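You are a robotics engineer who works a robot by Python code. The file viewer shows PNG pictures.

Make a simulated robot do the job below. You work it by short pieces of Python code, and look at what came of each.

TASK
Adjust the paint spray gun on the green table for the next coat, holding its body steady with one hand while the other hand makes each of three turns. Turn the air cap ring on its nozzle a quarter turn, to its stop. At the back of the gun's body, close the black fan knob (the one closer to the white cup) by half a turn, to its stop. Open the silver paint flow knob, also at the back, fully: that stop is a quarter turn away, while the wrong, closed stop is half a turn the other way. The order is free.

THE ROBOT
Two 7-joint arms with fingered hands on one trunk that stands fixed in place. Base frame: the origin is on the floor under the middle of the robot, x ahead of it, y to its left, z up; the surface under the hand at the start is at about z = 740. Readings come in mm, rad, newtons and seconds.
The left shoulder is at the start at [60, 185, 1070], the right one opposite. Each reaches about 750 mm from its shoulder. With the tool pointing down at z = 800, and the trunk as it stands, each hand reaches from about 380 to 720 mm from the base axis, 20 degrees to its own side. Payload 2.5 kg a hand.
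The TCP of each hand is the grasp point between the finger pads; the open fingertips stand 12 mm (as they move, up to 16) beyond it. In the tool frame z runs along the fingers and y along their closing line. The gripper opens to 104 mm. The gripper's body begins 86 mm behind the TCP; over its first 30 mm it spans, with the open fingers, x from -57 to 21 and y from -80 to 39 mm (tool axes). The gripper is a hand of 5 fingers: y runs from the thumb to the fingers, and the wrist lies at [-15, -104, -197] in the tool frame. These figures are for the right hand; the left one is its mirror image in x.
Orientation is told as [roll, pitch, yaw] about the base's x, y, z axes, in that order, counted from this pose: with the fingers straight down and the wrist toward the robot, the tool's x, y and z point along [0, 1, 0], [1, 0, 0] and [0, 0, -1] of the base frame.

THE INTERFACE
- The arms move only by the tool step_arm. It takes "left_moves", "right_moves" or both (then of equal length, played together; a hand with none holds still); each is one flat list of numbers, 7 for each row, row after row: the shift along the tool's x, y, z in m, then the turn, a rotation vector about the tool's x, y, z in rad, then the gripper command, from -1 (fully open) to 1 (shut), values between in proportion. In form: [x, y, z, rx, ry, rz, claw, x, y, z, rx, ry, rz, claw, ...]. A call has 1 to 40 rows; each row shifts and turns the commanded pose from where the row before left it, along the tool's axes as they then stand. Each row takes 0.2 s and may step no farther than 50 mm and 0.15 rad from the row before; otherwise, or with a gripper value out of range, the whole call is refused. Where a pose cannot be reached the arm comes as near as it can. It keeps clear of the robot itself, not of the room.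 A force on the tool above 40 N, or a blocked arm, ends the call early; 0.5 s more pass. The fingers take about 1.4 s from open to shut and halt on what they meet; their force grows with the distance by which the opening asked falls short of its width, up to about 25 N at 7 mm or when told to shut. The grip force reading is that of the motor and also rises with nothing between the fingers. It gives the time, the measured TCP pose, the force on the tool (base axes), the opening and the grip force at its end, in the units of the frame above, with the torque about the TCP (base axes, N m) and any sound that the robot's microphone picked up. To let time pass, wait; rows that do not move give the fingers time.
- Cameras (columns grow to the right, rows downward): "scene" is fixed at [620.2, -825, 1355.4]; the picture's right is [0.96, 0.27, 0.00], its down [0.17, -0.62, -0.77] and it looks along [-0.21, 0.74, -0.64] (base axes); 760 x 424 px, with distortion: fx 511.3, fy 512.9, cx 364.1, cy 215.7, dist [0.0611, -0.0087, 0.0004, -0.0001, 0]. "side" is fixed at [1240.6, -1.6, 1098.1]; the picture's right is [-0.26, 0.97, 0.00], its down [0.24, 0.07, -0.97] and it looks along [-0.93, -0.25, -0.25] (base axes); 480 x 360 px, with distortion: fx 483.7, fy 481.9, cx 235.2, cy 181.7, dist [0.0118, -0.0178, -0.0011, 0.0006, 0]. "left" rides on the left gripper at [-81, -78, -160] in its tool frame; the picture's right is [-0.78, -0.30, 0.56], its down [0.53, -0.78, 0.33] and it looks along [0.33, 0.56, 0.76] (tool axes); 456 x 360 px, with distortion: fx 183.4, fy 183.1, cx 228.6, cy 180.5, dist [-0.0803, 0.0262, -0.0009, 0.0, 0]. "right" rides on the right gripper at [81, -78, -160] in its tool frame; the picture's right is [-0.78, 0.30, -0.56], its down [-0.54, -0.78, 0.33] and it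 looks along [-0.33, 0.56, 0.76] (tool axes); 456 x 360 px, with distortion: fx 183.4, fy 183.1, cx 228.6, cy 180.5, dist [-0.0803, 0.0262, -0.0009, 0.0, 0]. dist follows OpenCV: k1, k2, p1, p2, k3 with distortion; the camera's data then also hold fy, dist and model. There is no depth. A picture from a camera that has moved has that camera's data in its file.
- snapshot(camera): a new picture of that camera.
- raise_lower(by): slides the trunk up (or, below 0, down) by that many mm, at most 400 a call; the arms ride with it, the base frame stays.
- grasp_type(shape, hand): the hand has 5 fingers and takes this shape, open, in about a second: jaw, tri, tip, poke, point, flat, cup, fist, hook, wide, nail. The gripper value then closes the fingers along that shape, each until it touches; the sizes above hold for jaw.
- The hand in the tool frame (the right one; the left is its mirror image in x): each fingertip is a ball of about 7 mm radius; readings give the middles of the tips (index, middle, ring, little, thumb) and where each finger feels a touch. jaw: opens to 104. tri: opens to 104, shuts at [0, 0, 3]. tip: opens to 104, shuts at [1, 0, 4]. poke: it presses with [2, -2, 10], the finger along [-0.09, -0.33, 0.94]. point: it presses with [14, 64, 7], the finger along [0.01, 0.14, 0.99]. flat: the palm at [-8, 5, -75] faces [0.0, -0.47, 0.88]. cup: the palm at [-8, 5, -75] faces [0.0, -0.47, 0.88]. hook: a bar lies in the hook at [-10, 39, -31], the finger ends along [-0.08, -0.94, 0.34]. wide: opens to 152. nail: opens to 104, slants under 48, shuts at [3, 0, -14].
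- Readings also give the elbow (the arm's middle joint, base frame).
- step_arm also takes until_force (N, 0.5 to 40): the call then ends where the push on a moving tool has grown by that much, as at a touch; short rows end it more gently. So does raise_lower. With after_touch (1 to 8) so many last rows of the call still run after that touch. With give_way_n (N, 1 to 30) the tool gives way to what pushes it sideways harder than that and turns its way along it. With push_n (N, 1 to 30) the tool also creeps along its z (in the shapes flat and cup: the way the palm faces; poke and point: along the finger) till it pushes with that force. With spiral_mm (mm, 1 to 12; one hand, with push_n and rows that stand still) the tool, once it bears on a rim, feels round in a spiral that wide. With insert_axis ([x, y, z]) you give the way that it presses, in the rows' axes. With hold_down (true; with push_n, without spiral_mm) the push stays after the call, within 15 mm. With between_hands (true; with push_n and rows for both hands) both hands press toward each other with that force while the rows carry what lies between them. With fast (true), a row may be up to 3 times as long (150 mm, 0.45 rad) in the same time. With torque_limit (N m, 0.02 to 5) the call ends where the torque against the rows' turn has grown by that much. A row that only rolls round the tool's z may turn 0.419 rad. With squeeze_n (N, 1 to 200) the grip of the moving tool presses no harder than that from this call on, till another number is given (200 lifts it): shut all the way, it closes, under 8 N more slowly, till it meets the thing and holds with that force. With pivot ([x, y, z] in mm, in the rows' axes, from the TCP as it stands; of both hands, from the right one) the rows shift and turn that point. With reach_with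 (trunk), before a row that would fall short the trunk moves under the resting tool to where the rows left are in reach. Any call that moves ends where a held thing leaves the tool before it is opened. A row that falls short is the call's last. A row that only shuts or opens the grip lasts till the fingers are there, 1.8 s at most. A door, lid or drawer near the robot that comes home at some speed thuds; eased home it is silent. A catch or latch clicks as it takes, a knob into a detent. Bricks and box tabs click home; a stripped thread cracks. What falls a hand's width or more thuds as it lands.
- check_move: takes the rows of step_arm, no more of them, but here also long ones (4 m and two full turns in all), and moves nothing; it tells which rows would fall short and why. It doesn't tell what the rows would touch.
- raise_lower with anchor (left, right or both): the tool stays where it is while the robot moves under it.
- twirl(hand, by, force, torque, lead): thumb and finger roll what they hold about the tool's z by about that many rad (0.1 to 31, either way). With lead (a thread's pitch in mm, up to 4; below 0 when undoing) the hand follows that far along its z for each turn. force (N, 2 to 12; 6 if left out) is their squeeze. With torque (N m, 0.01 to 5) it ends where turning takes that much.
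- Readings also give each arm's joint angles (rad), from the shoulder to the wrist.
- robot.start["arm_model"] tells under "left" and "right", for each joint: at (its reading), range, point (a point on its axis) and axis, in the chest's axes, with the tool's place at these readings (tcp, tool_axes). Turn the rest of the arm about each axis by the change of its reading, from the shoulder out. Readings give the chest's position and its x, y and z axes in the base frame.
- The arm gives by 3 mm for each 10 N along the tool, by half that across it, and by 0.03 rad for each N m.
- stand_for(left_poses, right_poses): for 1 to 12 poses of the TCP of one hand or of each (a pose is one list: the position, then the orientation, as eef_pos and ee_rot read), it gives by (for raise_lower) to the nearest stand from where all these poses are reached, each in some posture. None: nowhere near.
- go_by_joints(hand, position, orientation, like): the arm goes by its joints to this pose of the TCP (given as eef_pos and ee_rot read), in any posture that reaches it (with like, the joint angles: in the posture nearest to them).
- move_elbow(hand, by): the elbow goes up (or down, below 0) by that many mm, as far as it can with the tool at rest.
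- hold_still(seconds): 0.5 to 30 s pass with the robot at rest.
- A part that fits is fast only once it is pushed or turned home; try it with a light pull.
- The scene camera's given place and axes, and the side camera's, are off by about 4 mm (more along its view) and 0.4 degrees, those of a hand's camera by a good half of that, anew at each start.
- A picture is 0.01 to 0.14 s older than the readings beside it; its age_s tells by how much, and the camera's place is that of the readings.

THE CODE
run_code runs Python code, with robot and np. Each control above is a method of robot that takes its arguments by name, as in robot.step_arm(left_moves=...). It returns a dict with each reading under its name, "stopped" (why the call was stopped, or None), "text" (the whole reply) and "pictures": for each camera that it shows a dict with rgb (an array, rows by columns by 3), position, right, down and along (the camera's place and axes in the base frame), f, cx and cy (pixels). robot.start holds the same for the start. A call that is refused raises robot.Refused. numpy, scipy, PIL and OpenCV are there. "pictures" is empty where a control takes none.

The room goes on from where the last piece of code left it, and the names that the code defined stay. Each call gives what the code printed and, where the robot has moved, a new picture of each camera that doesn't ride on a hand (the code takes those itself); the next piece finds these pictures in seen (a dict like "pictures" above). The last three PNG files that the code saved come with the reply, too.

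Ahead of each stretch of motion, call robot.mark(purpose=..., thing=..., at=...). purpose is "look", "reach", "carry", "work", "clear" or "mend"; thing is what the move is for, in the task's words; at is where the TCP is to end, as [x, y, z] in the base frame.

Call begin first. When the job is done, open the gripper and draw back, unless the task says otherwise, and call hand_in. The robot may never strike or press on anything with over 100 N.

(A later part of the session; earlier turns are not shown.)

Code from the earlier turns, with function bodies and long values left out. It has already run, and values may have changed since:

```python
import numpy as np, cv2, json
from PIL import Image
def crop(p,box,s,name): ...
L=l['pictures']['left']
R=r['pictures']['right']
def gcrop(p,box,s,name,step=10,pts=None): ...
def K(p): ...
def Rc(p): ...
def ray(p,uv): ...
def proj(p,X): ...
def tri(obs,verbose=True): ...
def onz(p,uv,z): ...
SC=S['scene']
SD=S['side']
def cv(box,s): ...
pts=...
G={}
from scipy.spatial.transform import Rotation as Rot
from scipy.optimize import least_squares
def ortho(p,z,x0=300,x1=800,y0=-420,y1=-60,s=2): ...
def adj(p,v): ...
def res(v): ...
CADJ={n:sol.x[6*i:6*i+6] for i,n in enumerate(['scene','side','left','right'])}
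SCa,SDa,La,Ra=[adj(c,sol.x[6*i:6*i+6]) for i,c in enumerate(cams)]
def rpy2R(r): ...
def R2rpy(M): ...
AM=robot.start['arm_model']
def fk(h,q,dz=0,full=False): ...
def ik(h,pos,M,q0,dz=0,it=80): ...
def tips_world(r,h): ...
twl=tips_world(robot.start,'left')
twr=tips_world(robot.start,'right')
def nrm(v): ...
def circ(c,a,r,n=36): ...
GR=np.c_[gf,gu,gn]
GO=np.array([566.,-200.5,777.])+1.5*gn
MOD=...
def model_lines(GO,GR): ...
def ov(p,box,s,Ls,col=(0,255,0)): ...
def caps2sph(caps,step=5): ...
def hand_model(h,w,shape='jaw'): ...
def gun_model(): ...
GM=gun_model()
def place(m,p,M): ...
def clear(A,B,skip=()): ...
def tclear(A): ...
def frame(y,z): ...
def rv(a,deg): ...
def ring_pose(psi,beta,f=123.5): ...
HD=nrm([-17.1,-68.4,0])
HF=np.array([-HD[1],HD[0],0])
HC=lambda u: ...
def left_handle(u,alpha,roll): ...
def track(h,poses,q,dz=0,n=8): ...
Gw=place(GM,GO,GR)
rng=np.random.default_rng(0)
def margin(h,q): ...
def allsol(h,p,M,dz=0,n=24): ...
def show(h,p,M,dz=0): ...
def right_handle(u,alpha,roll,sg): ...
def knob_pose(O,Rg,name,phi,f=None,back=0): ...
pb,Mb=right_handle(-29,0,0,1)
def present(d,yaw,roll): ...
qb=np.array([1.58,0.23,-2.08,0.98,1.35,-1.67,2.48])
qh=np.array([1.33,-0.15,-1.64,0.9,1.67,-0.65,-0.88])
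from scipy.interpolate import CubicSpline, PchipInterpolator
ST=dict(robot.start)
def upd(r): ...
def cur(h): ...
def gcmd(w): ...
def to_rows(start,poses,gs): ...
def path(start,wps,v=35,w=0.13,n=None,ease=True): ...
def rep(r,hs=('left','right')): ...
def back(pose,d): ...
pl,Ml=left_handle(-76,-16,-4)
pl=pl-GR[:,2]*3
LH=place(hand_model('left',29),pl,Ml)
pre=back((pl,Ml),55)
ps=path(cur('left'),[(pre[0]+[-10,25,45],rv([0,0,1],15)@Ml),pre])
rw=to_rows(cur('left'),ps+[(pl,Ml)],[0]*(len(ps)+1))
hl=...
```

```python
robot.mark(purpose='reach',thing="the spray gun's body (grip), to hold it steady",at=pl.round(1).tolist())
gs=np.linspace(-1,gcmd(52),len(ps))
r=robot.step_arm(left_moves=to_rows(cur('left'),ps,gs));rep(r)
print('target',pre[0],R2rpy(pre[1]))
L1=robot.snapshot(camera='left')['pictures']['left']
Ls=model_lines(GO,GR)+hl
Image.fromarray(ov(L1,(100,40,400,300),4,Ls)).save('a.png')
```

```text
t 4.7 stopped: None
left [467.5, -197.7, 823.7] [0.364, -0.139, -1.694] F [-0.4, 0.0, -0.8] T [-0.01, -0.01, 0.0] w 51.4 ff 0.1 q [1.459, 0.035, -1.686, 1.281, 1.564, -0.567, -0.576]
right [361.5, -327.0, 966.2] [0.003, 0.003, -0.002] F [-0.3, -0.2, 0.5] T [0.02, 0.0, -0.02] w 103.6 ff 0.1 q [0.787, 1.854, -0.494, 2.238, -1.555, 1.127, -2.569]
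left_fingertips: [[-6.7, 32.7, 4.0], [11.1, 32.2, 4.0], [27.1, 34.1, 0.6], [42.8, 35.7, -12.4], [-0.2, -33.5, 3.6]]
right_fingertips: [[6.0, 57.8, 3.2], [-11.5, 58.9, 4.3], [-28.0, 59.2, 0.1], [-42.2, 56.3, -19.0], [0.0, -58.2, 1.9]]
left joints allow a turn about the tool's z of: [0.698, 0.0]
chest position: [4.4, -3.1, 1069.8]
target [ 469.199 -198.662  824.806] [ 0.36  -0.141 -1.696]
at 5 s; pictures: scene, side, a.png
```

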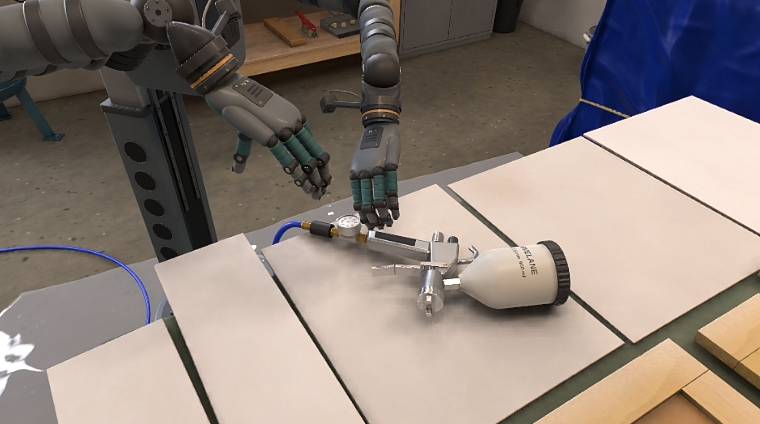

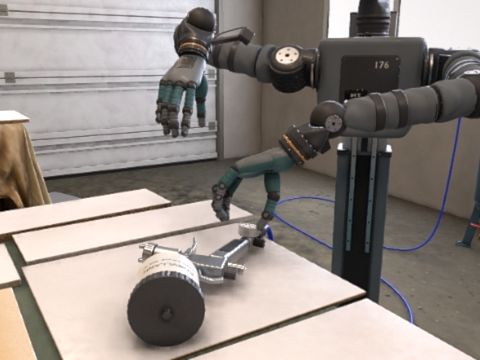

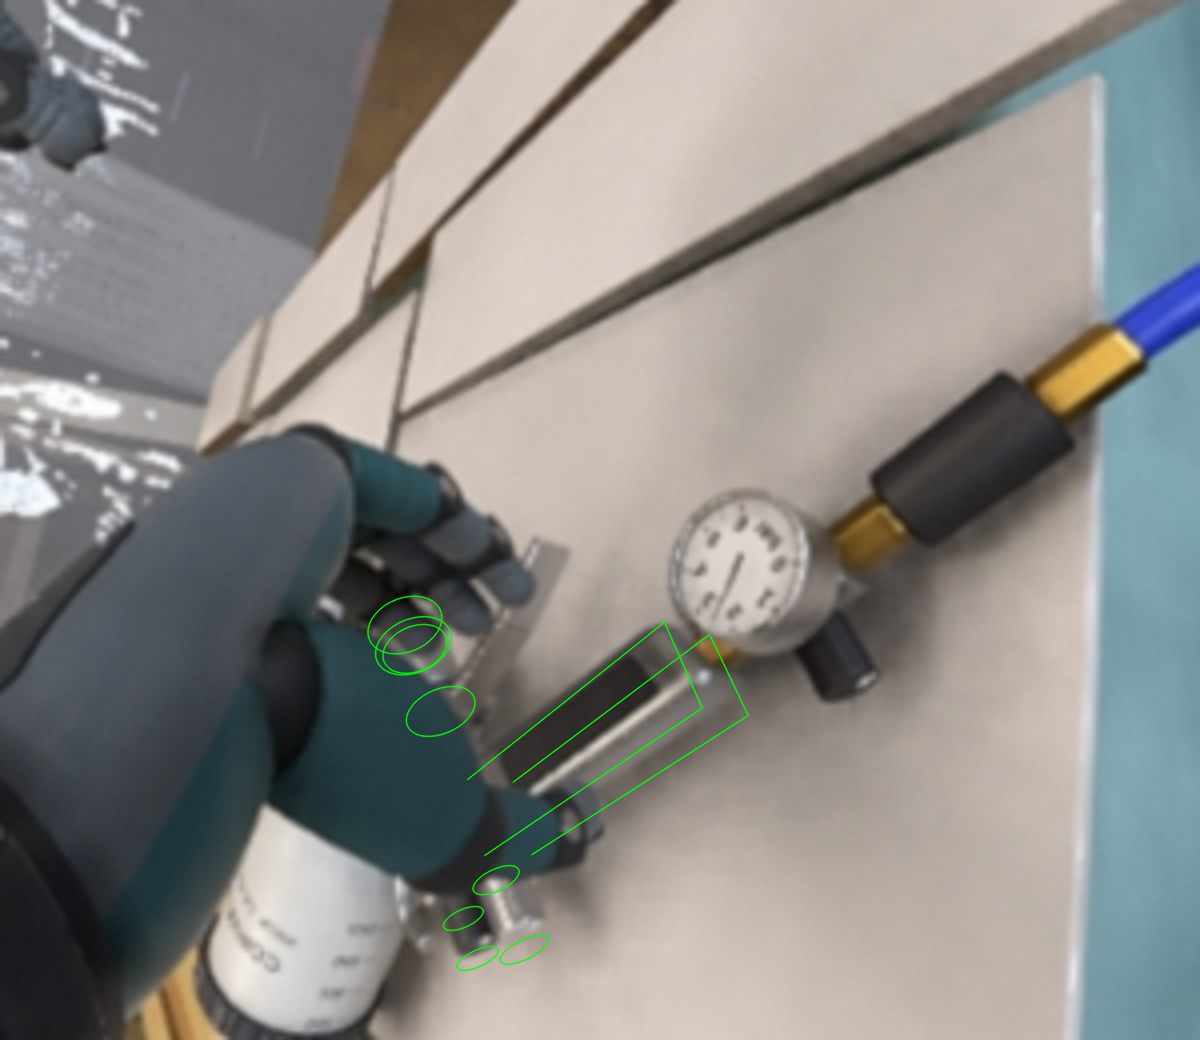

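```python
S1=seen
tl=tips_world(ST,'left')
gcrop(L1,(185,140,335,290),8,'a.png',pts=proj(L1,np.vstack([tl,[G[k] for k in ['gauge','pad3','pad4','trigger_tip','silver_end','black_end']]])))
gcrop(S1['side'],(195,160,295,250),8,'b.png',pts=proj(adj(S1['side'],CADJ['side']),tl))
gcrop(S1['scene'],(335,170,425,250),8,'c.png',pts=proj(adj(S1['scene'],CADJ['scene']),tl))
p,M=cur('left');print(M.T@(L1['position']-p),(Rc(L1)@M))
p,M=np.array(robot.start['left_eef_pos']),rpy2R(robot.start['left_ee_rot']);print(M.T@(L['position']-p),(Rc(L)@M))
print(proj(L1,G['corner3']))
```

```text
[ -79.722  -77.695 -159.566] [[-0.777 -0.294  0.557]
 [ 0.533 -0.777  0.334]
 [ 0.335  0.556  0.76 ]]
[ -81.363  -78.101 -159.526] [[-0.776 -0.294  0.558]
 [ 0.534 -0.777  0.333]
 [ 0.335  0.556  0.76 ]]
[[379.776  56.427]]
at 5 s; pictures: a.png, b.png, c.png
```

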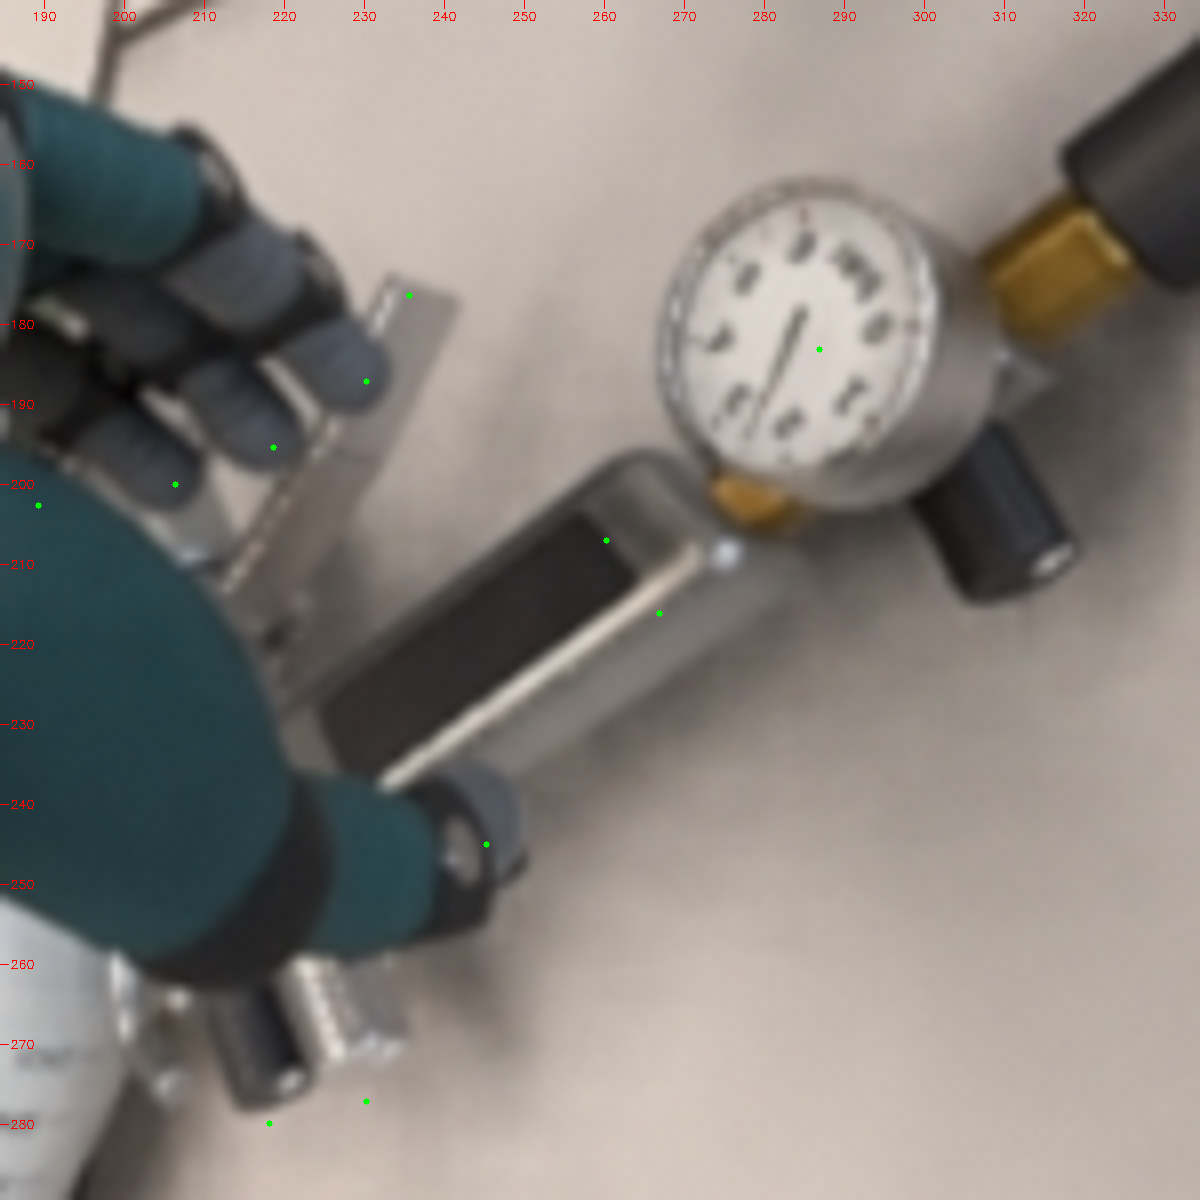

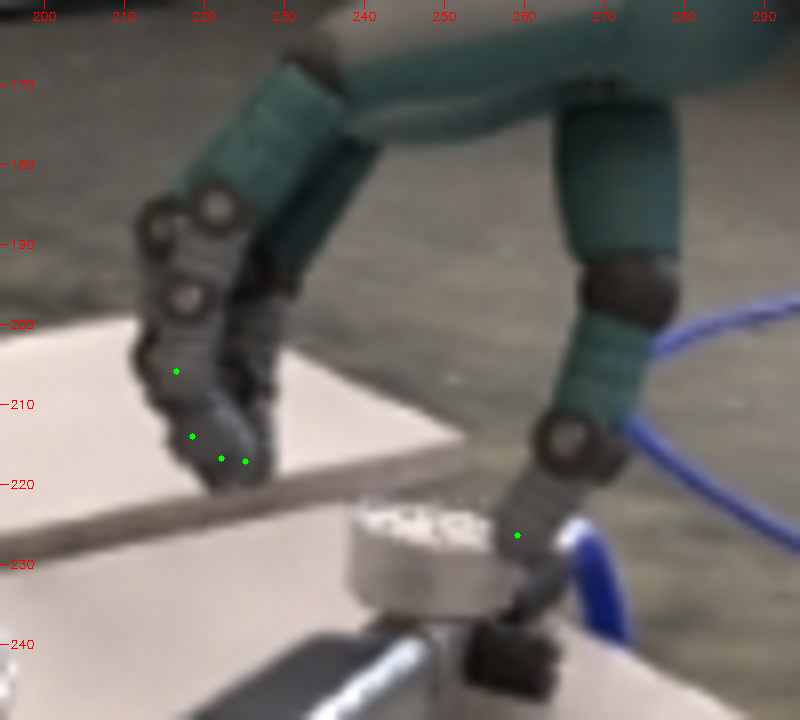

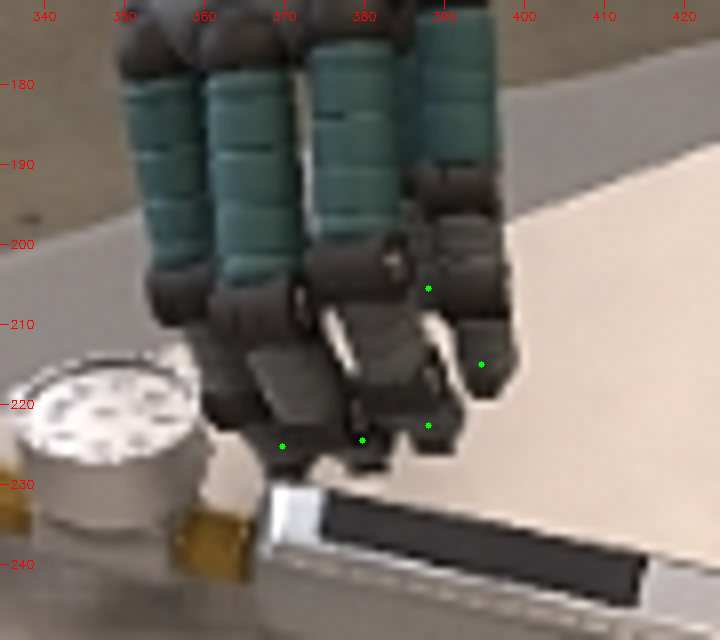

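```python
PIC={'SC':('scene',SC),'SD':('side',SD),'L':('left',L),'R':('right',R),'L1':('left',L1)}
idn={id(SC):'SC',id(SD):'SD',id(L):'L',id(R):'R'}
OBS={k:[(idn[id(p)],uv) for p,uv in o] for k,o in pts.items()}
e_=cv((185,140),8)
OBS['gauge'].append(('L1',e_(797,335)));OBS['pad3'].append(('L1',e_(582,510)));OBS['pad4'].append(('L1',e_(637,578)))
OBS['trigger_tip'].append(('L1',e_(390,275)));OBS['black_end'].append(('L1',e_(273,1088)));OBS['silver_end'].append(('L1',e_(365,1045)))
OBS['pad2'].append(('L1',e_(318,715)))
OBS['corner3'].append(('L1',cv((100,40),4)(1098,73)))
r4=cv((200,120),4);s8=cv((195,160),8);c8=cv((335,170),8);s45=cv((140,0),4.5);c44=cv((150,0),4)
KN=[('L1',tl[0],e_(350,372)),('L1',tl[1],e_(260,428)),('L1',tl[2],e_(163,468)),('L1',tl[4],e_(474,806)),
    ('R',twr[0],r4(138,206)),('R',twr[1],r4(180,238)),('R',twr[2],r4(228,258)),
    ('SD',tl[4],s8(520,532)),('SD',tl[1],s8(225,462)),('SC',tl[3],c8(485,366)),('SC',tl[2],c8(432,423)),
    ('SC',twr[4],c44(355,671)),('SC',twl[4],c44(855,238)),('SC',twl[0],c44(1117,276)),
    ('SD',twr[4],s45(277,555)),('SD',twr[0],s45(203,600)),('SD',twl[0],s45(1041,612)),('SD',twl[2],s45(1151,610))]
def adjc(p,v):
    q=dict(p);M=Rc(p);q['position']=np.array(p['position'])+M.T@v[:3];q['right'],q['down'],q['along']=Rot.from_rotvec(v[3:]).as_matrix()@M;return q
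CN=['scene','side','left','right'];SG={'scene':(4,0.007),'side':(4,0.007),'left':(2.3,0.004),'right':(2.3,0.004)}
def bundle():
    global MNT,PA
    names=list(OBS);hp=[k for k in PIC if PIC[k][0] in('left','right')];o=24+6*len(hp)
    def cams(v):
        C={}
        for k,(c,p) in PIC.items():
            i=CN.index(c);w=v[6*i:6*i+6].copy()
            if k in hp: j=hp.index(k);w+=v[24+6*j:30+6*j]
            C[k]=adjc(p,w)
        return C
    def res(v):
        C=cams(v);out=[]
        for i,c in enumerate(CN): out+=list(v[6*i:6*i+3]/SG[c][0])+list(v[6*i+3:6*i+6]/SG[c][1])
        for j in range(len(hp)): out+=list(v[24+6*j:27+6*j]/0.9)+list(v[27+6*j:30+6*j]/0.002)
        for j,k in enumerate(names):
            for p,uv in OBS[k]: out+=list((proj(C[p],v[o+3*j:o+3*j+3])[0]-uv)/0.5)
        for p,X,uv in KN: out+=list((proj(C[p],X)[0]-uv)/0.8)
        return np.array(out)
    v0=np.r_[np.zeros(o),np.concatenate([tri([(PIC[p][1],uv) for p,uv in OBS[k]])[0] for k in names])]
    s=least_squares(res,v0,loss='soft_l1',x_scale='jac',max_nfev=40)
    MNT={c:s.x[6*i:6*i+6] for i,c in enumerate(CN)};PA=cams(s.x);print(s.x[:o].reshape(-1,6),s.cost)
    for j,k in enumerate(names):
        X=s.x[o+3*j:o+3*j+3];print(k,X.round(1),'shift',(X-G.get(k,X)).round(1),'gun',((X-GO)@GR).round(1));G[k]=X
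bundle()
```

```text
[[ 1.718  0.856  1.884 -0.001  0.008  0.006]
 [-2.263 -3.433 -0.887  0.004 -0.002  0.002]
 [ 0.901  0.908 -4.55   0.006 -0.003 -0.004]
 [-0.271  0.674  3.103  0.001 -0.    -0.002]
 [-0.05   0.16   0.187  0.     0.    -0.   ]
 [-0.041  0.1    0.298  0.    -0.    -0.   ]
 [ 0.181 -0.029 -0.597  0.    -0.001 -0.   ]] 37.49869950300452
gauge [ 411.4 -198.5  792.6] shift [-0.1 -0.6 -0.9] gun [ -20.  -151.8   25.1]
body_back_top [ 595.5 -197.8  789.8] shift [-0.4 -1.  -0.3] gun [ 2.2 30.3  9.4]
body_back_bot [ 554.9 -203.5  787.7] shift [-0.4 -1.  -0.3] gun [  2.6 -10.7   9.7]
pivot [ 584.7 -258.9  798.7] shift [-0.4 -1.  -0.2] gun [61.9 12.1 14.1]
hook_tip [ 616.4 -191.   782.2] shift [-0.5 -1.  -0.2] gun [-2.6 51.4  0.9]
pad1 [ 529.  -204.9  786.5] shift [-0.4 -1.1 -0.2] gun [  0.5 -36.6  10.2]
pad2 [ 530.1 -221.8  788.9] shift [-0.  -0.5 -0.5] gun [ 17.6 -37.6  11.2]
pad3 [ 461.9 -212.8  782.4] shift [-0.2 -1.5  0.5] gun [  -0.3 -104.3   10.3]
pad4 [ 459.  -197.2  781.6] shift [-0.5 -1.4  0.2] gun [ -16.3 -105.2   10.9]
horn_top [ 574.9 -341.2  802.2] shift [-0.3 -1.  -0.4] gun [142.4  -8.1  11.7]
horn_bot [ 577.2 -344.   777.3] shift [-0.3 -0.9 -0.5] gun [143.2  -7.7 -13.4]
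silver_end [ 561.7 -171.8  775.3] shift [-1.3 -1.6 -0.9] gun [-29.   -0.6  -0.6]
black_end [ 588.4 -178.1  778.3] shift [-1.  -0.7 -0.9] gun [-19.2  25.1   0. ]
trigger_tip [ 476.8 -284.1  785. ] shift [-0.2 -1.2  0.1] gun [ 72.2 -98.7   6.1]
corner1 [527.5  14.9 744.6] shift [-0.3 -0.9 -0.2] gun [-220.5  -12.   -13.8]
corner3 [ 271.2 -257.5  744.9] shift [-0.2 -0.4 -1.3] gun [  16.7 -301.1  -17.1]
corner4 [ 227.  -235.7  753.3] shift [ 0.1 -0.9 -0.6] gun [  -9.7 -341.5   -3.9]
at 5 s; pictures: none, as the robot has not moved
```

```python
GO=GO+[-0.6,-1.0,-0.5];TZ=745;Gw=place(GM,GO,GR)
pl,Ml=left_handle(-76,-16,-4);pl=pl-GR[:,2]*2.5
ps=path(cur('left'),[(pl,Ml)],n=5)
r=robot.step_arm(left_moves=to_rows(cur('left'),ps,np.linspace(gcmd(52),gcmd(42),5)));rep(r,['left'])
print('target',pl, ((tips_world(ST,'left')-GO)@GR-HC(-76))@np.c_[HF,HD,[0,0,1]])
```

```text
t 6.3 stopped: None
left [487.7, -208.9, 773.7] [0.356, -0.141, -1.692] F [0.6, 0.9, -0.6] T [0.0, -0.01, -0.03] w 42.9 ff 0.2 q [1.302, -0.07, -1.637, 1.019, 1.644, -0.562, -0.845]
left_fingertips: [[-6.5, 27.9, 4.2], [10.4, 27.8, 4.2], [26.5, 28.3, -0.1], [42.8, 30.6, -12.8], [-0.1, -28.8, 2.7]]
right_fingertips: [[6.0, 57.8, 3.2], [-11.5, 58.9, 4.3], [-28.0, 59.2, 0.1], [-42.2, 56.3, -19.0], [0.0, -58.2, 1.9]]
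left joints allow a turn about the tool's z of: [0.349, 0.0]
chest position: [4.4, -3.3, 1069.8]
target [ 486.87  -209.188  773.829] [[ 27.635   7.251  -3.225]
 [ 27.153  -9.008   1.361]
 [ 27.002 -23.327   9.898]
 [ 28.085 -35.555  26.678]
 [-29.17    1.713  -4.012]]
at 6 s; pictures: scene, side
```

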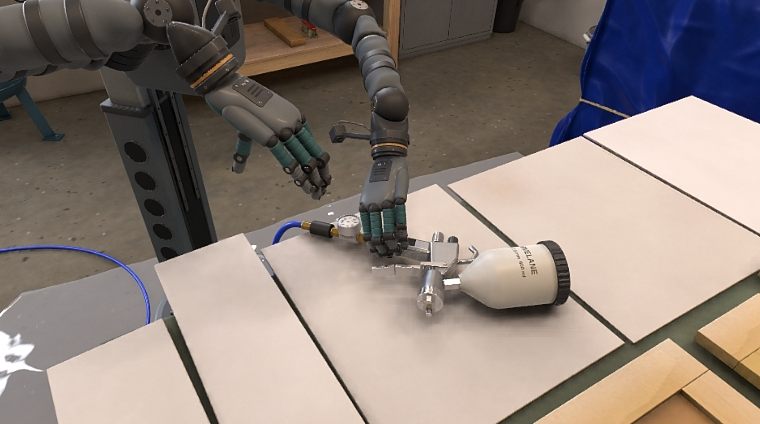

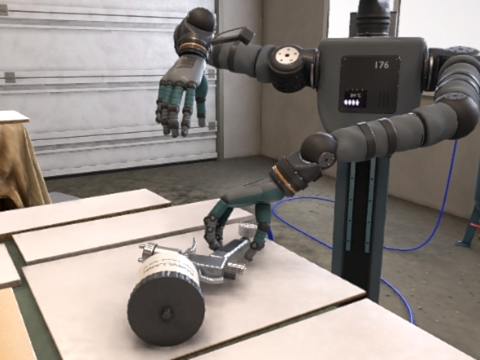

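```python
r=robot.step_arm(left_moves=[0,0,0,0,0,0,1]);rep(r,['left'])
print(((tips_world(ST,'left')-GO)@GR-HC(-76))@np.c_[HF,HD,[0,0,1]])
def snap(c): 
    p=robot.snapshot(camera=c)['pictures'][c];return adjc(p,MNT[c]),p
a,_=snap('left');b,_=snap('right');c,_=snap('scene');d,_=snap('side')
Ls=model_lines(GO,GR)
Image.fromarray(np.hstack([ov(a,(130,130,330,320),4,Ls),ov(b,(110,80,237,207),6,Ls)[:760]])).save('a.png')
Image.fromarray(np.hstack([ov(c,(350,222,475,322),7,Ls),ov(d,(130,200,280,300),7,Ls)])).save('b.png')
```

```text
t 7.7 stopped: None
left [486.1, -210.5, 773.0] [0.354, -0.141, -1.692] F [-0.7, -2.0, -0.6] T [0.0, 0.02, -0.03] w 27.2 ff 24.9 q [1.304, -0.072, -1.637, 1.021, 1.642, -0.562, -0.841]
left_mean force: [-0.04, -0.75, 0.0]
left_fingertips: [[-5.7, 19.8, 3.9], [10.6, 20.7, 3.2], [27.0, 21.5, 0.2], [43.6, 17.1, -11.5], [-0.1, -19.9, 1.7]]
left_touch: [[-6.7, 15.6, 3.7], [10.2, 15.9, 2.9], [26.5, 16.8, -0.4], -, [0.4, -15.4, 3.2]]
right_mean force: [-0.01, 0.13, -0.28]
right_fingertips: [[6.0, 57.8, 3.2], [-11.5, 58.9, 4.3], [-28.0, 59.2, 0.1], [-42.2, 56.3, -19.0], [0.0, -58.2, 1.9]]
left joints allow a turn about the tool's z of: [0.349, 0.0]
chest position: [2.8, -3.8, 1069.4]
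[[ 21.241   8.063  -3.987]
 [ 21.726  -7.442   1.146]
 [ 21.956 -22.42    8.508]
 [ 16.417 -35.216  23.916]
 [-18.633   3.415  -3.141]]
at 8 s; pictures: scene, side, a.png, b.png
```

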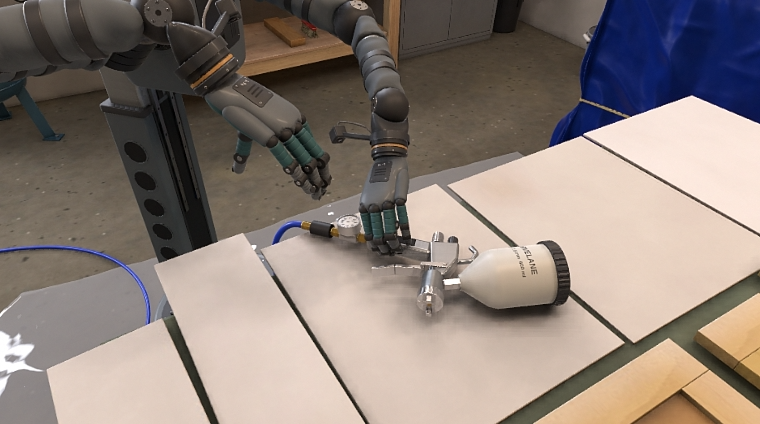

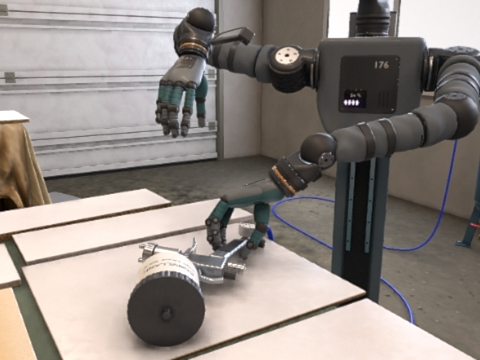

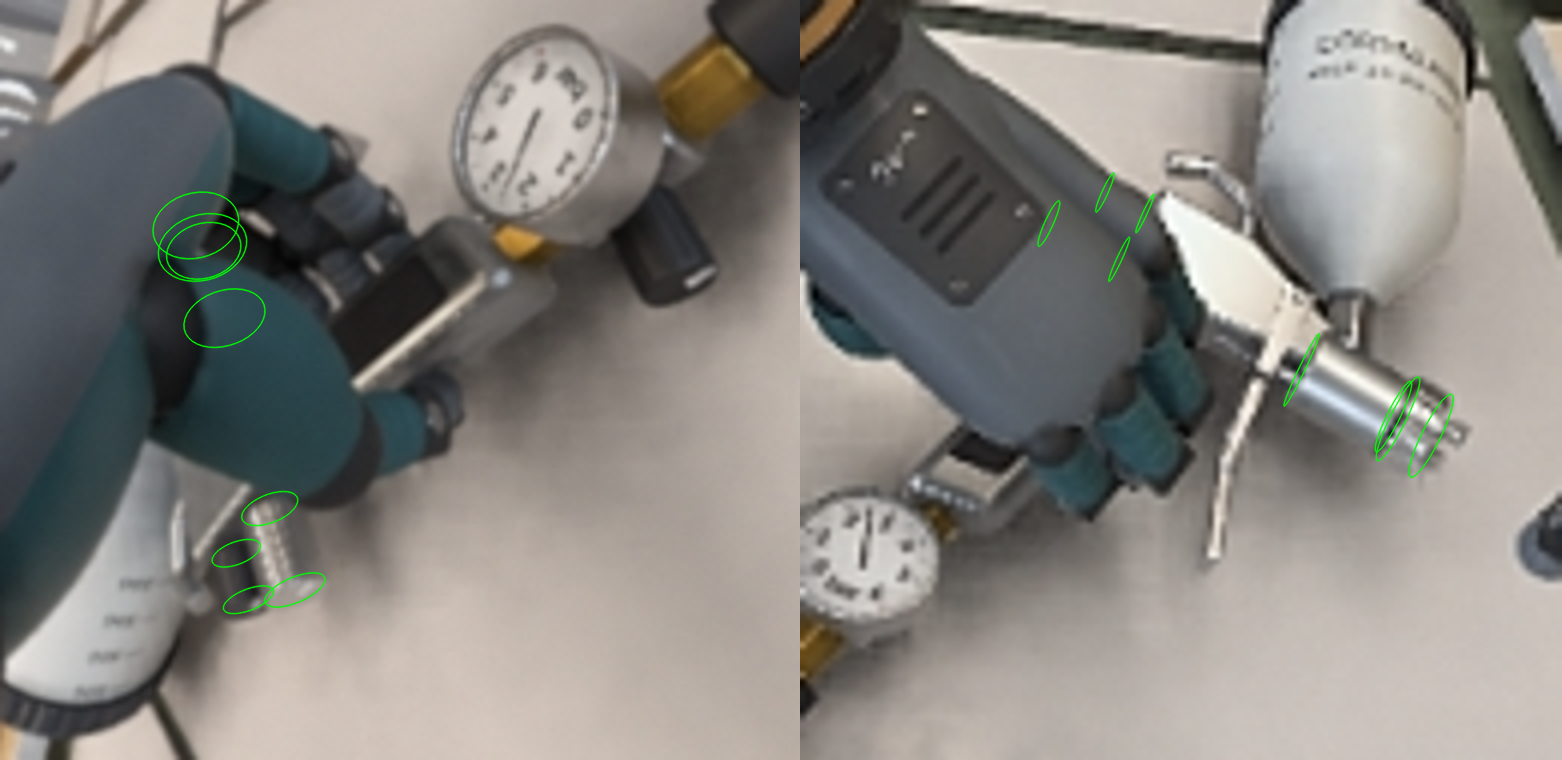

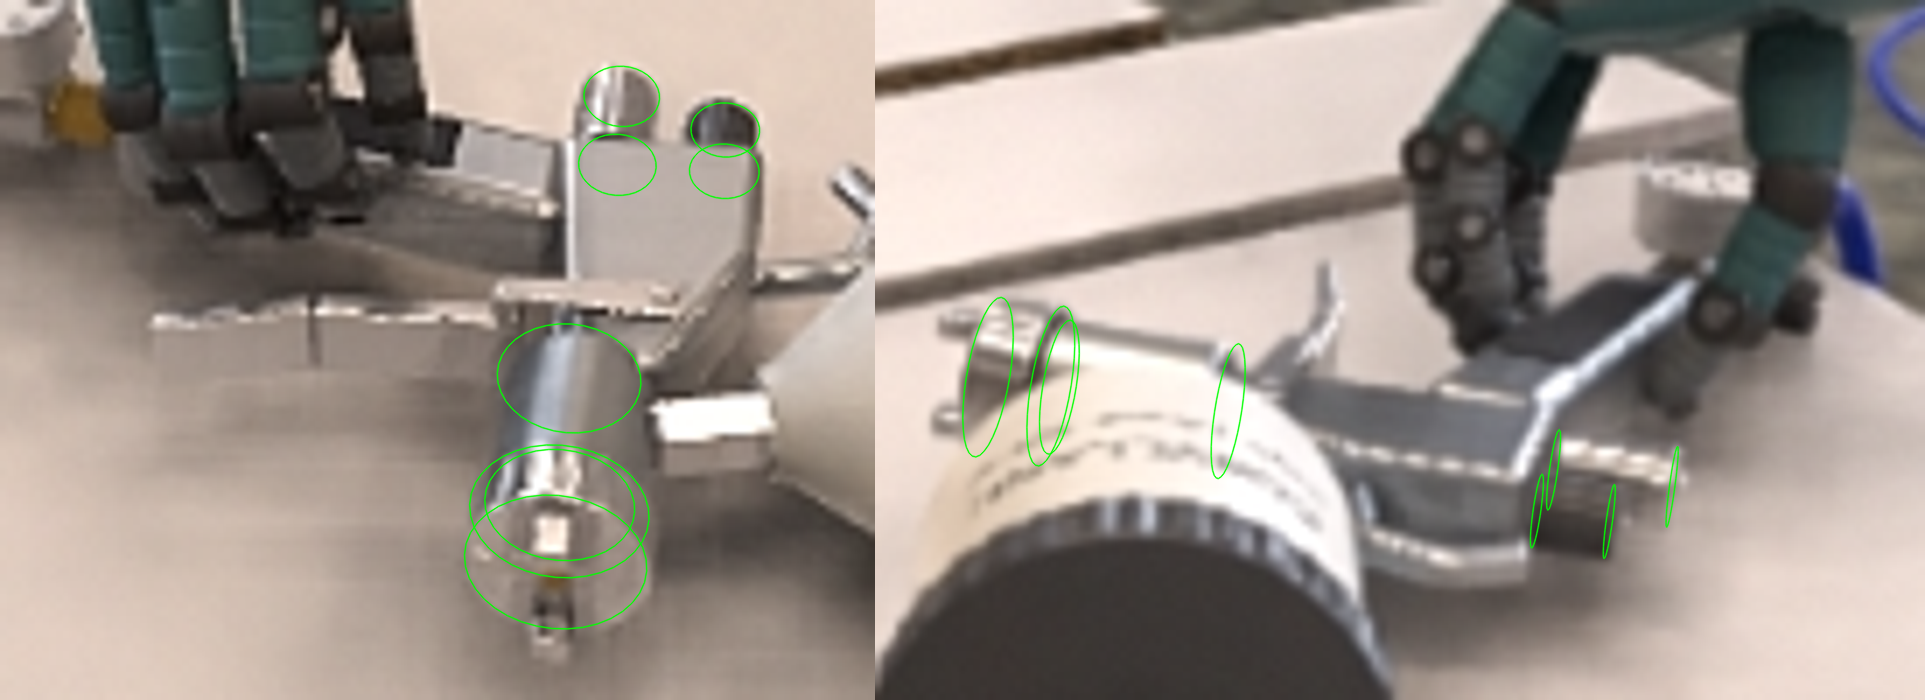

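```python
def chk(h,poses,g=0):
    t=robot.check_move(**{h+'_moves':to_rows(cur(h),poses,[g]*len(poses))})['text'];print(t)
for be in (90,82):
    pr=ring_pose(105,be)
    print('beta',be)
    chk('right',[back(pr,60),pr]+[ring_pose(s,be) for s in (95,85,75,65,85,105,115,125,135,142)])
```

```text
beta 90
right hand would fall short: row 6 (row 6: joint 7 at its end (1 is at the shoulder); short by 0.0 mm and 0.157 rad; another posture of the arm reaches the last pose; with reach_with the robot looks for a place from which the rows are in reach)
right fingertips at the last pose, as now bent (base frame): [[603.0, -309.0, 837.0], [607.0, -325.0, 839.0], [606.0, -342.0, 843.0], [591.0, -358.0, 853.0], [539.0, -332.0, 742.0]]
beta 82
right hand would fall short: row 5, 6, 7 (row 5: joint 7 at its end (1 is at the shoulder); short by 1.0 mm and 0.157 rad; another posture of the arm reaches the last pose; with reach_with the robot looks for a place from which the rows are in reach)
right fingertips at the last pose, as now bent (base frame): [[603.0, -309.0, 837.0], [608.0, -325.0, 838.0], [609.0, -342.0, 840.0], [596.0, -361.0, 850.0], [539.0, -332.0, 742.0]]
at 8 s; pictures: scene, side
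```

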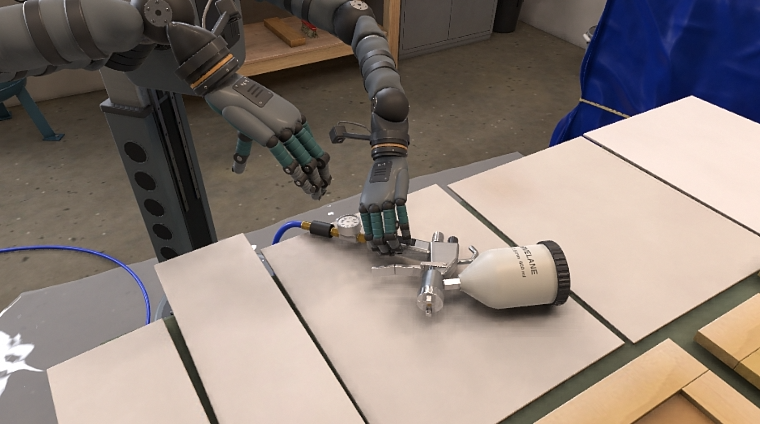

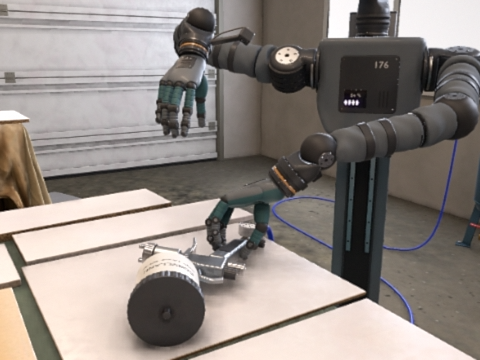

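```python
pr=ring_pose(108,90)
robot.mark(purpose='reach',thing='the air cap ring',at=pr[0].round(1).tolist())
r=robot.grasp_type(shape='tip',hand='right');rep(r,['right'])
c,_=snap('scene');d,_=snap('side');b,_=snap('right')
tw=tips_world(ST,'right')
gcrop(c,(190,60,350,210),6,'a.png',pts=proj(c,tw));gcrop(d,(140,30,260,150),6,'b.png',pts=proj(d,tw));gcrop(b,(170,120,356,320),4,'c.png',pts=proj(b,tw))
```

```text
t 8.6 stopped: None
right [362.8, -326.6, 966.7] [0.003, 0.003, -0.002] F [-0.5, 0.3, 0.1] T [-0.02, 0.01, 0.02] w 97.5 ff 0.1 q [0.785, 1.854, -0.49, 2.239, -1.555, 1.129, -2.567]
left_fingertips: [[-5.3, 18.2, 4.3], [10.6, 20.7, 3.2], [28.5, 21.5, -0.8], [43.7, 15.9, -11.9], [0.4, -18.9, 2.4]]
left_touch: [[-5.5, 15.3, 3.8], [11.2, 16.2, 4.5], [28.5, 17.3, -0.1], -, [0.0, -14.9, 2.7]]
right_fingertips: [[0.3, 57.8, 1.8], [-8.9, -2.4, -46.1], [-25.2, -7.1, -53.3], [-36.7, -8.7, -53.5], [0.0, -58.2, 1.9]]
chest position: [2.7, -3.6, 1069.4]
at 10 s; pictures: scene, side, a.png, b.png, c.png
```

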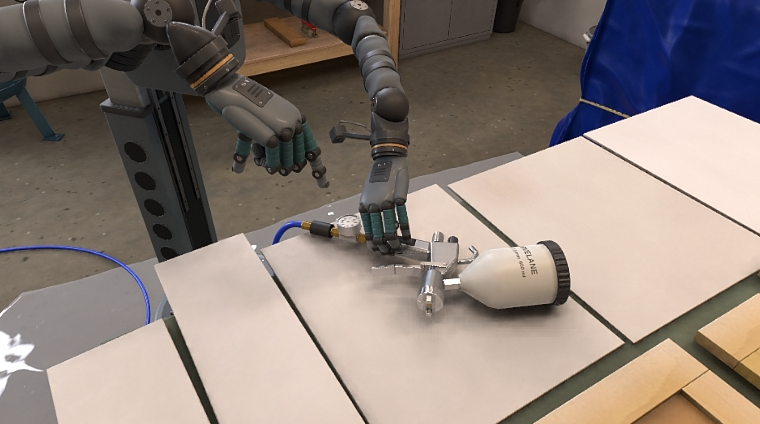

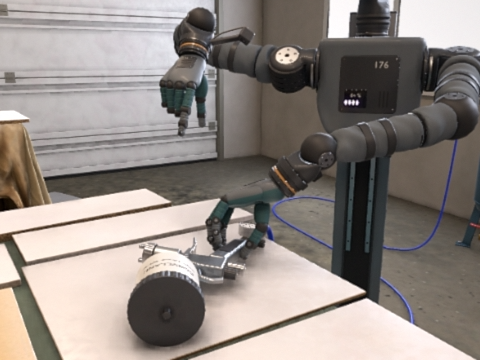

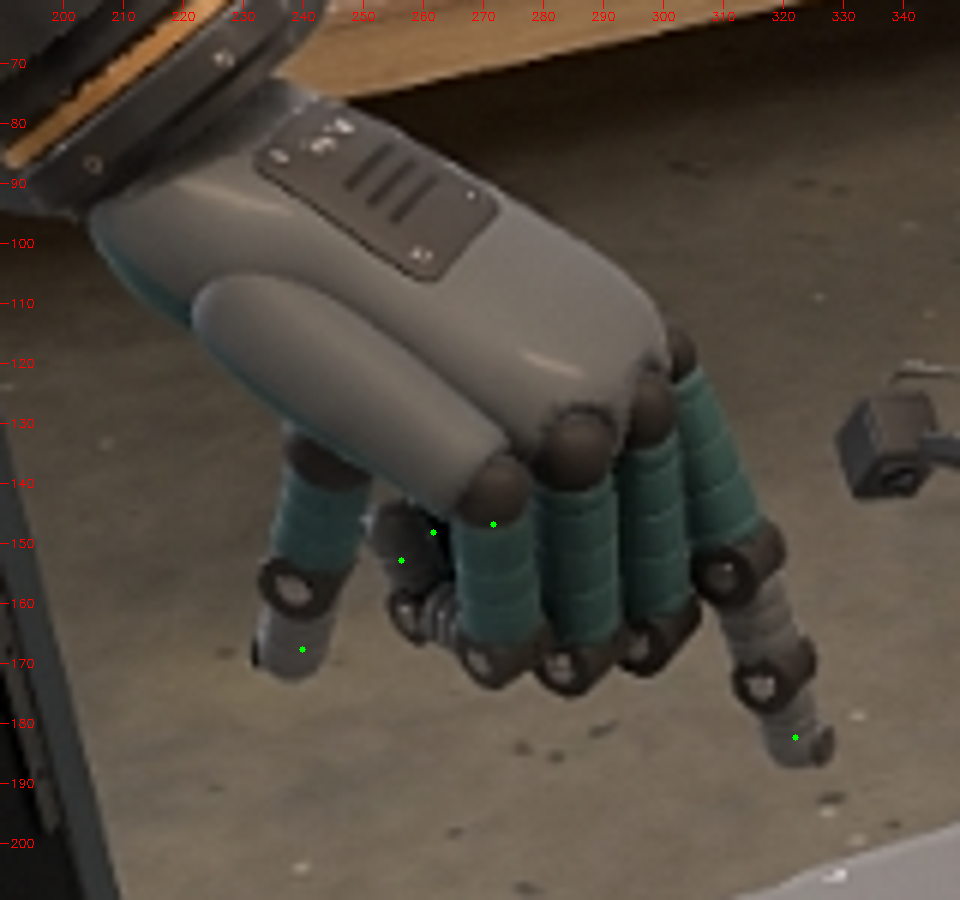

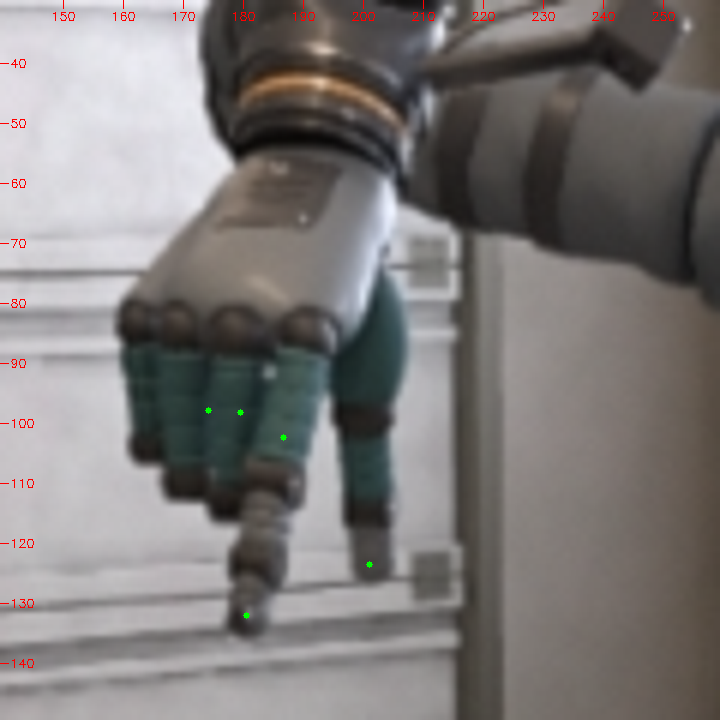

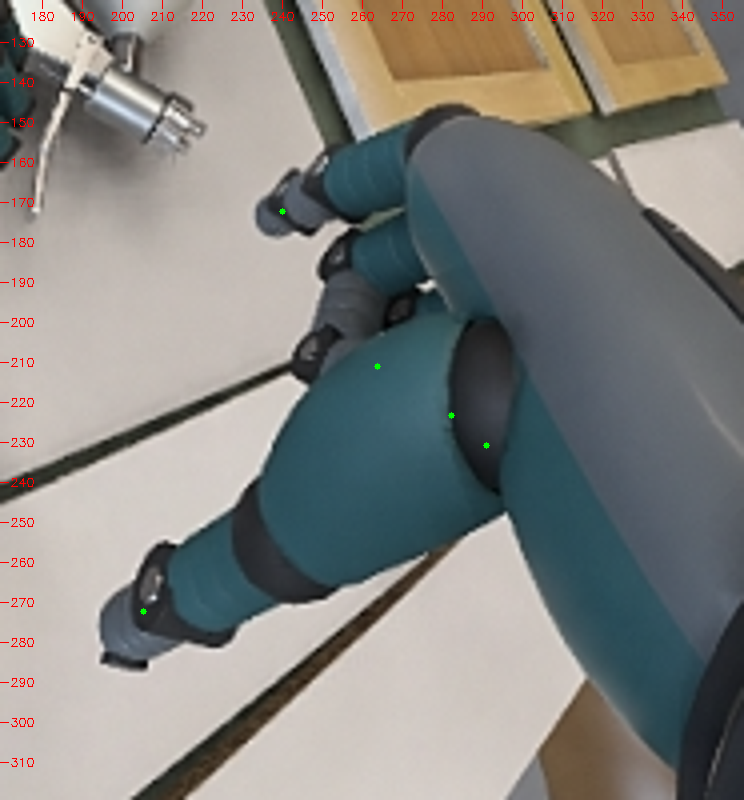

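```python
p,M=cur('right')
def on_tool_plane(cam,uv,p,M,x):
    o,d=ray(cam,uv);o=M.T@(o-p);d=M.T@d;return o+d*(x-o[0])/d[0]
q4=cv((170,120),4)
print('mid PIP,DIP',on_tool_plane(b,q4(338,255),p,M,-1),on_tool_plane(b,q4(312,355),p,M,-1),'idx',on_tool_plane(b,q4(318,165),p,M,14),on_tool_plane(b,q4(285,190),p,M,10))
pre=back(pr,40)
ps=path(cur('right'),[(back(pr,85)[0]+[-10,-12,15],rv(GR[:,0],-4)@pr[1]),pre]);print(len(ps))
gs=np.linspace(-1,gcmd(60),len(ps));rw=to_rows(cur('right'),ps,gs)
LH=place(hand_model('left',27),*cur('left'))
print([clear(place(hand_model('right',80,'tip'),*q),LH)[0] for q in ps])
t=robot.check_move(right_moves=rw)['text'];print(t)
if t.startswith('every row'):
    r=robot.step_arm(right_moves=rw);rep(r);print('target',pre[0],R2rpy(pre[1]))
    b,R1=snap('right');Image.fromarray(ov(b,(130,120,330,300),6,model_lines(GO,GR))).save('a.png')
```

```text
mid PIP,DIP [ -1.     28.154 -32.069] [ -1.     -0.596 -32.867] idx [ 14.     45.021 -35.546] [ 10.     50.604 -14.748]
9
[('palm', (132, 'f0')), ('palm', (126, 'f0')), ('palm', (120, 'f0')), ('palm', (115, 'f0')), ('palm', (105, 'thumb')), ('f2', (96, 'thumb')), ('f2', (85, 'thumb')), ('f2', (76, 'thumb')), ('f3', (68, 'thumb'))]
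every row is in reach
right fingertips at the last pose, as now bent (base frame): [[610.0, -313.0, 849.0], [536.0, -329.0, 872.0], [532.0, -345.0, 880.0], [529.0, -357.0, 887.0], [502.0, -331.0, 805.0]]
t 14.9 stopped: None
left [485.9, -210.2, 773.2] [0.354, -0.14, -1.696] F [-0.4, -0.8, 0.5] T [0.05, -0.01, -0.08] w 22.7 ff 25.5 q [1.306, -0.07, -1.639, 1.025, 1.642, -0.564, -0.84]
right [557.3, -322.0, 829.4] [-0.102, -0.373, 0.164] F [-0.9, -0.3, 0.4] T [0.01, 0.0, 0.0] w 58.2 ff 0.0 q [0.536, 1.091, -0.557, 1.719, -2.395, 0.702, -2.754]
left_fingertips: [[-6.0, 18.8, 3.9], [11.1, 20.9, 3.9], [26.6, 20.7, -1.0], [43.7, 15.9, -11.9], [0.4, -19.6, 2.3]]
left_touch: [[-6.3, 14.6, 4.5], [11.7, 16.0, 3.2], [28.2, 15.9, -0.3], -, [0.1, -15.0, 3.0]]
right_fingertips: [[0.4, 37.0, 3.9], [-8.9, -4.6, -46.5], [-24.8, -6.6, -55.2], [-36.4, -8.8, -62.0], [-1.0, -37.7, 3.2]]
right joints allow a turn about the tool's z of: [0.524, -0.175]
chest position: [4.6, -2.9, 1068.8]
target [ 557.828 -323.315  828.353] [-0.095 -0.373  0.16 ]
at 15 s; pictures: scene, side, a.png
```

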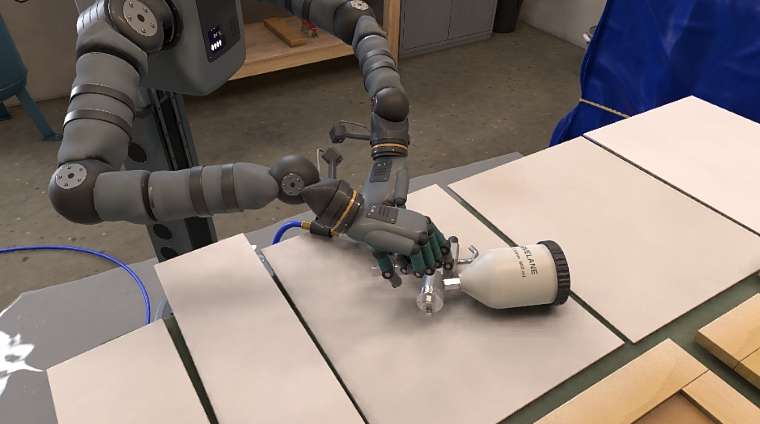

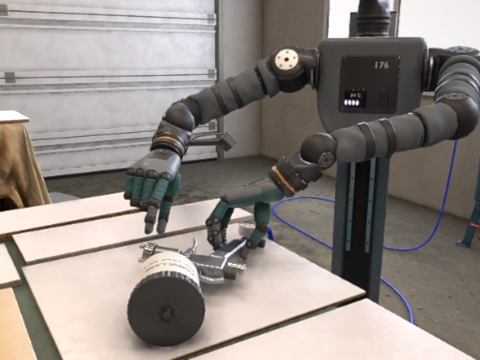

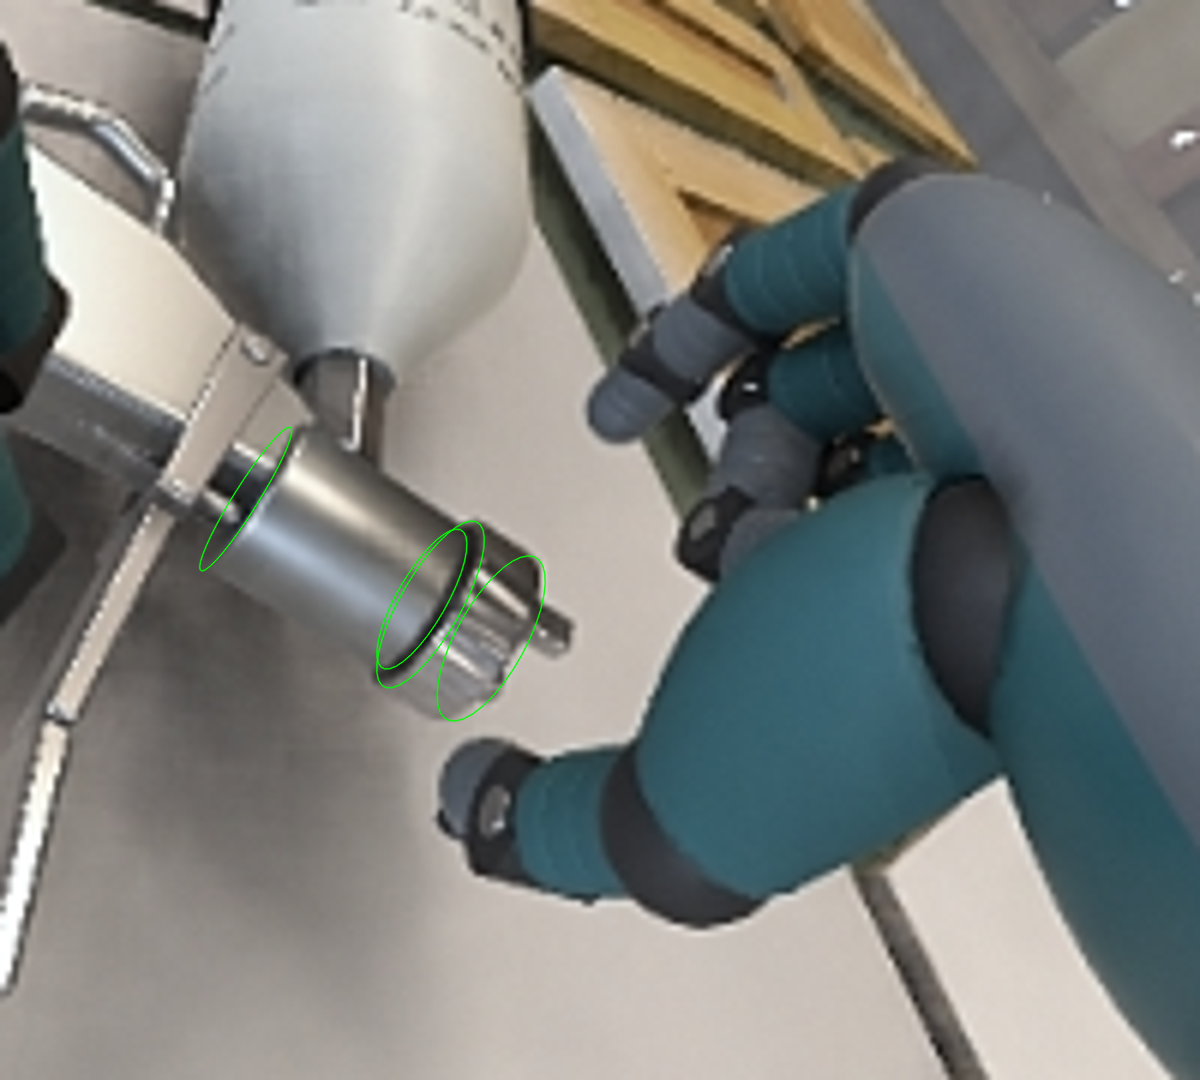

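```python
st=((cur('right')[0]+pre[0])/2,pre[1])
ps=path(st,[pr],n=4)
rw=to_rows(st,ps,np.linspace(gcmd(60),gcmd(50),4))
r=robot.step_arm(right_moves=rw);rep(r,['right']);print('target',pr[0])
tg=(tips_world(ST,'right')-GO)@GR-[0,-7,0];print(tg[[0,4]])
b,R2=snap('right');c,_=snap('scene');d,_=snap('side');Ls=model_lines(GO,GR)
Image.fromarray(np.hstack([ov(b,(170,150,290,280),6,Ls)[:720],ov(c,(390,245,470,335),8,Ls)])).save('a.png')
```

```text
t 16.2 stopped: None
right [573.5, -323.6, 792.5] [-0.102, -0.371, 0.164] F [0.6, -0.3, 0.2] T [0.01, 0.0, 0.02] w 48.6 ff 0.0 q [0.536, 1.005, -0.602, 1.58, -2.429, 0.607, -2.808]
left_fingertips: [[-6.0, 18.8, 3.9], [11.1, 20.9, 3.9], [26.6, 20.7, -1.0], [43.7, 15.9, -11.9], [0.4, -19.6, 2.3]]
left_touch: [[-6.8, 14.7, 4.4], [12.3, 15.6, 3.0], [28.9, 16.2, 0.2], -, [0.6, -14.8, 3.2]]
right_fingertips: [[0.6, 31.5, 4.2], [-8.9, -4.6, -46.5], [-25.2, -7.9, -56.3], [-36.4, -8.8, -62.0], [-0.2, -32.8, 3.1]]
right joints allow a turn about the tool's z of: [0.349, 0.0]
chest position: [4.7, -2.9, 1068.8]
target [ 572.751 -324.73   791.268]
[[122.401  31.299   9.804]
 [123.419 -30.22   -8.922]]
at 16 s; pictures: scene, side, a.png
```

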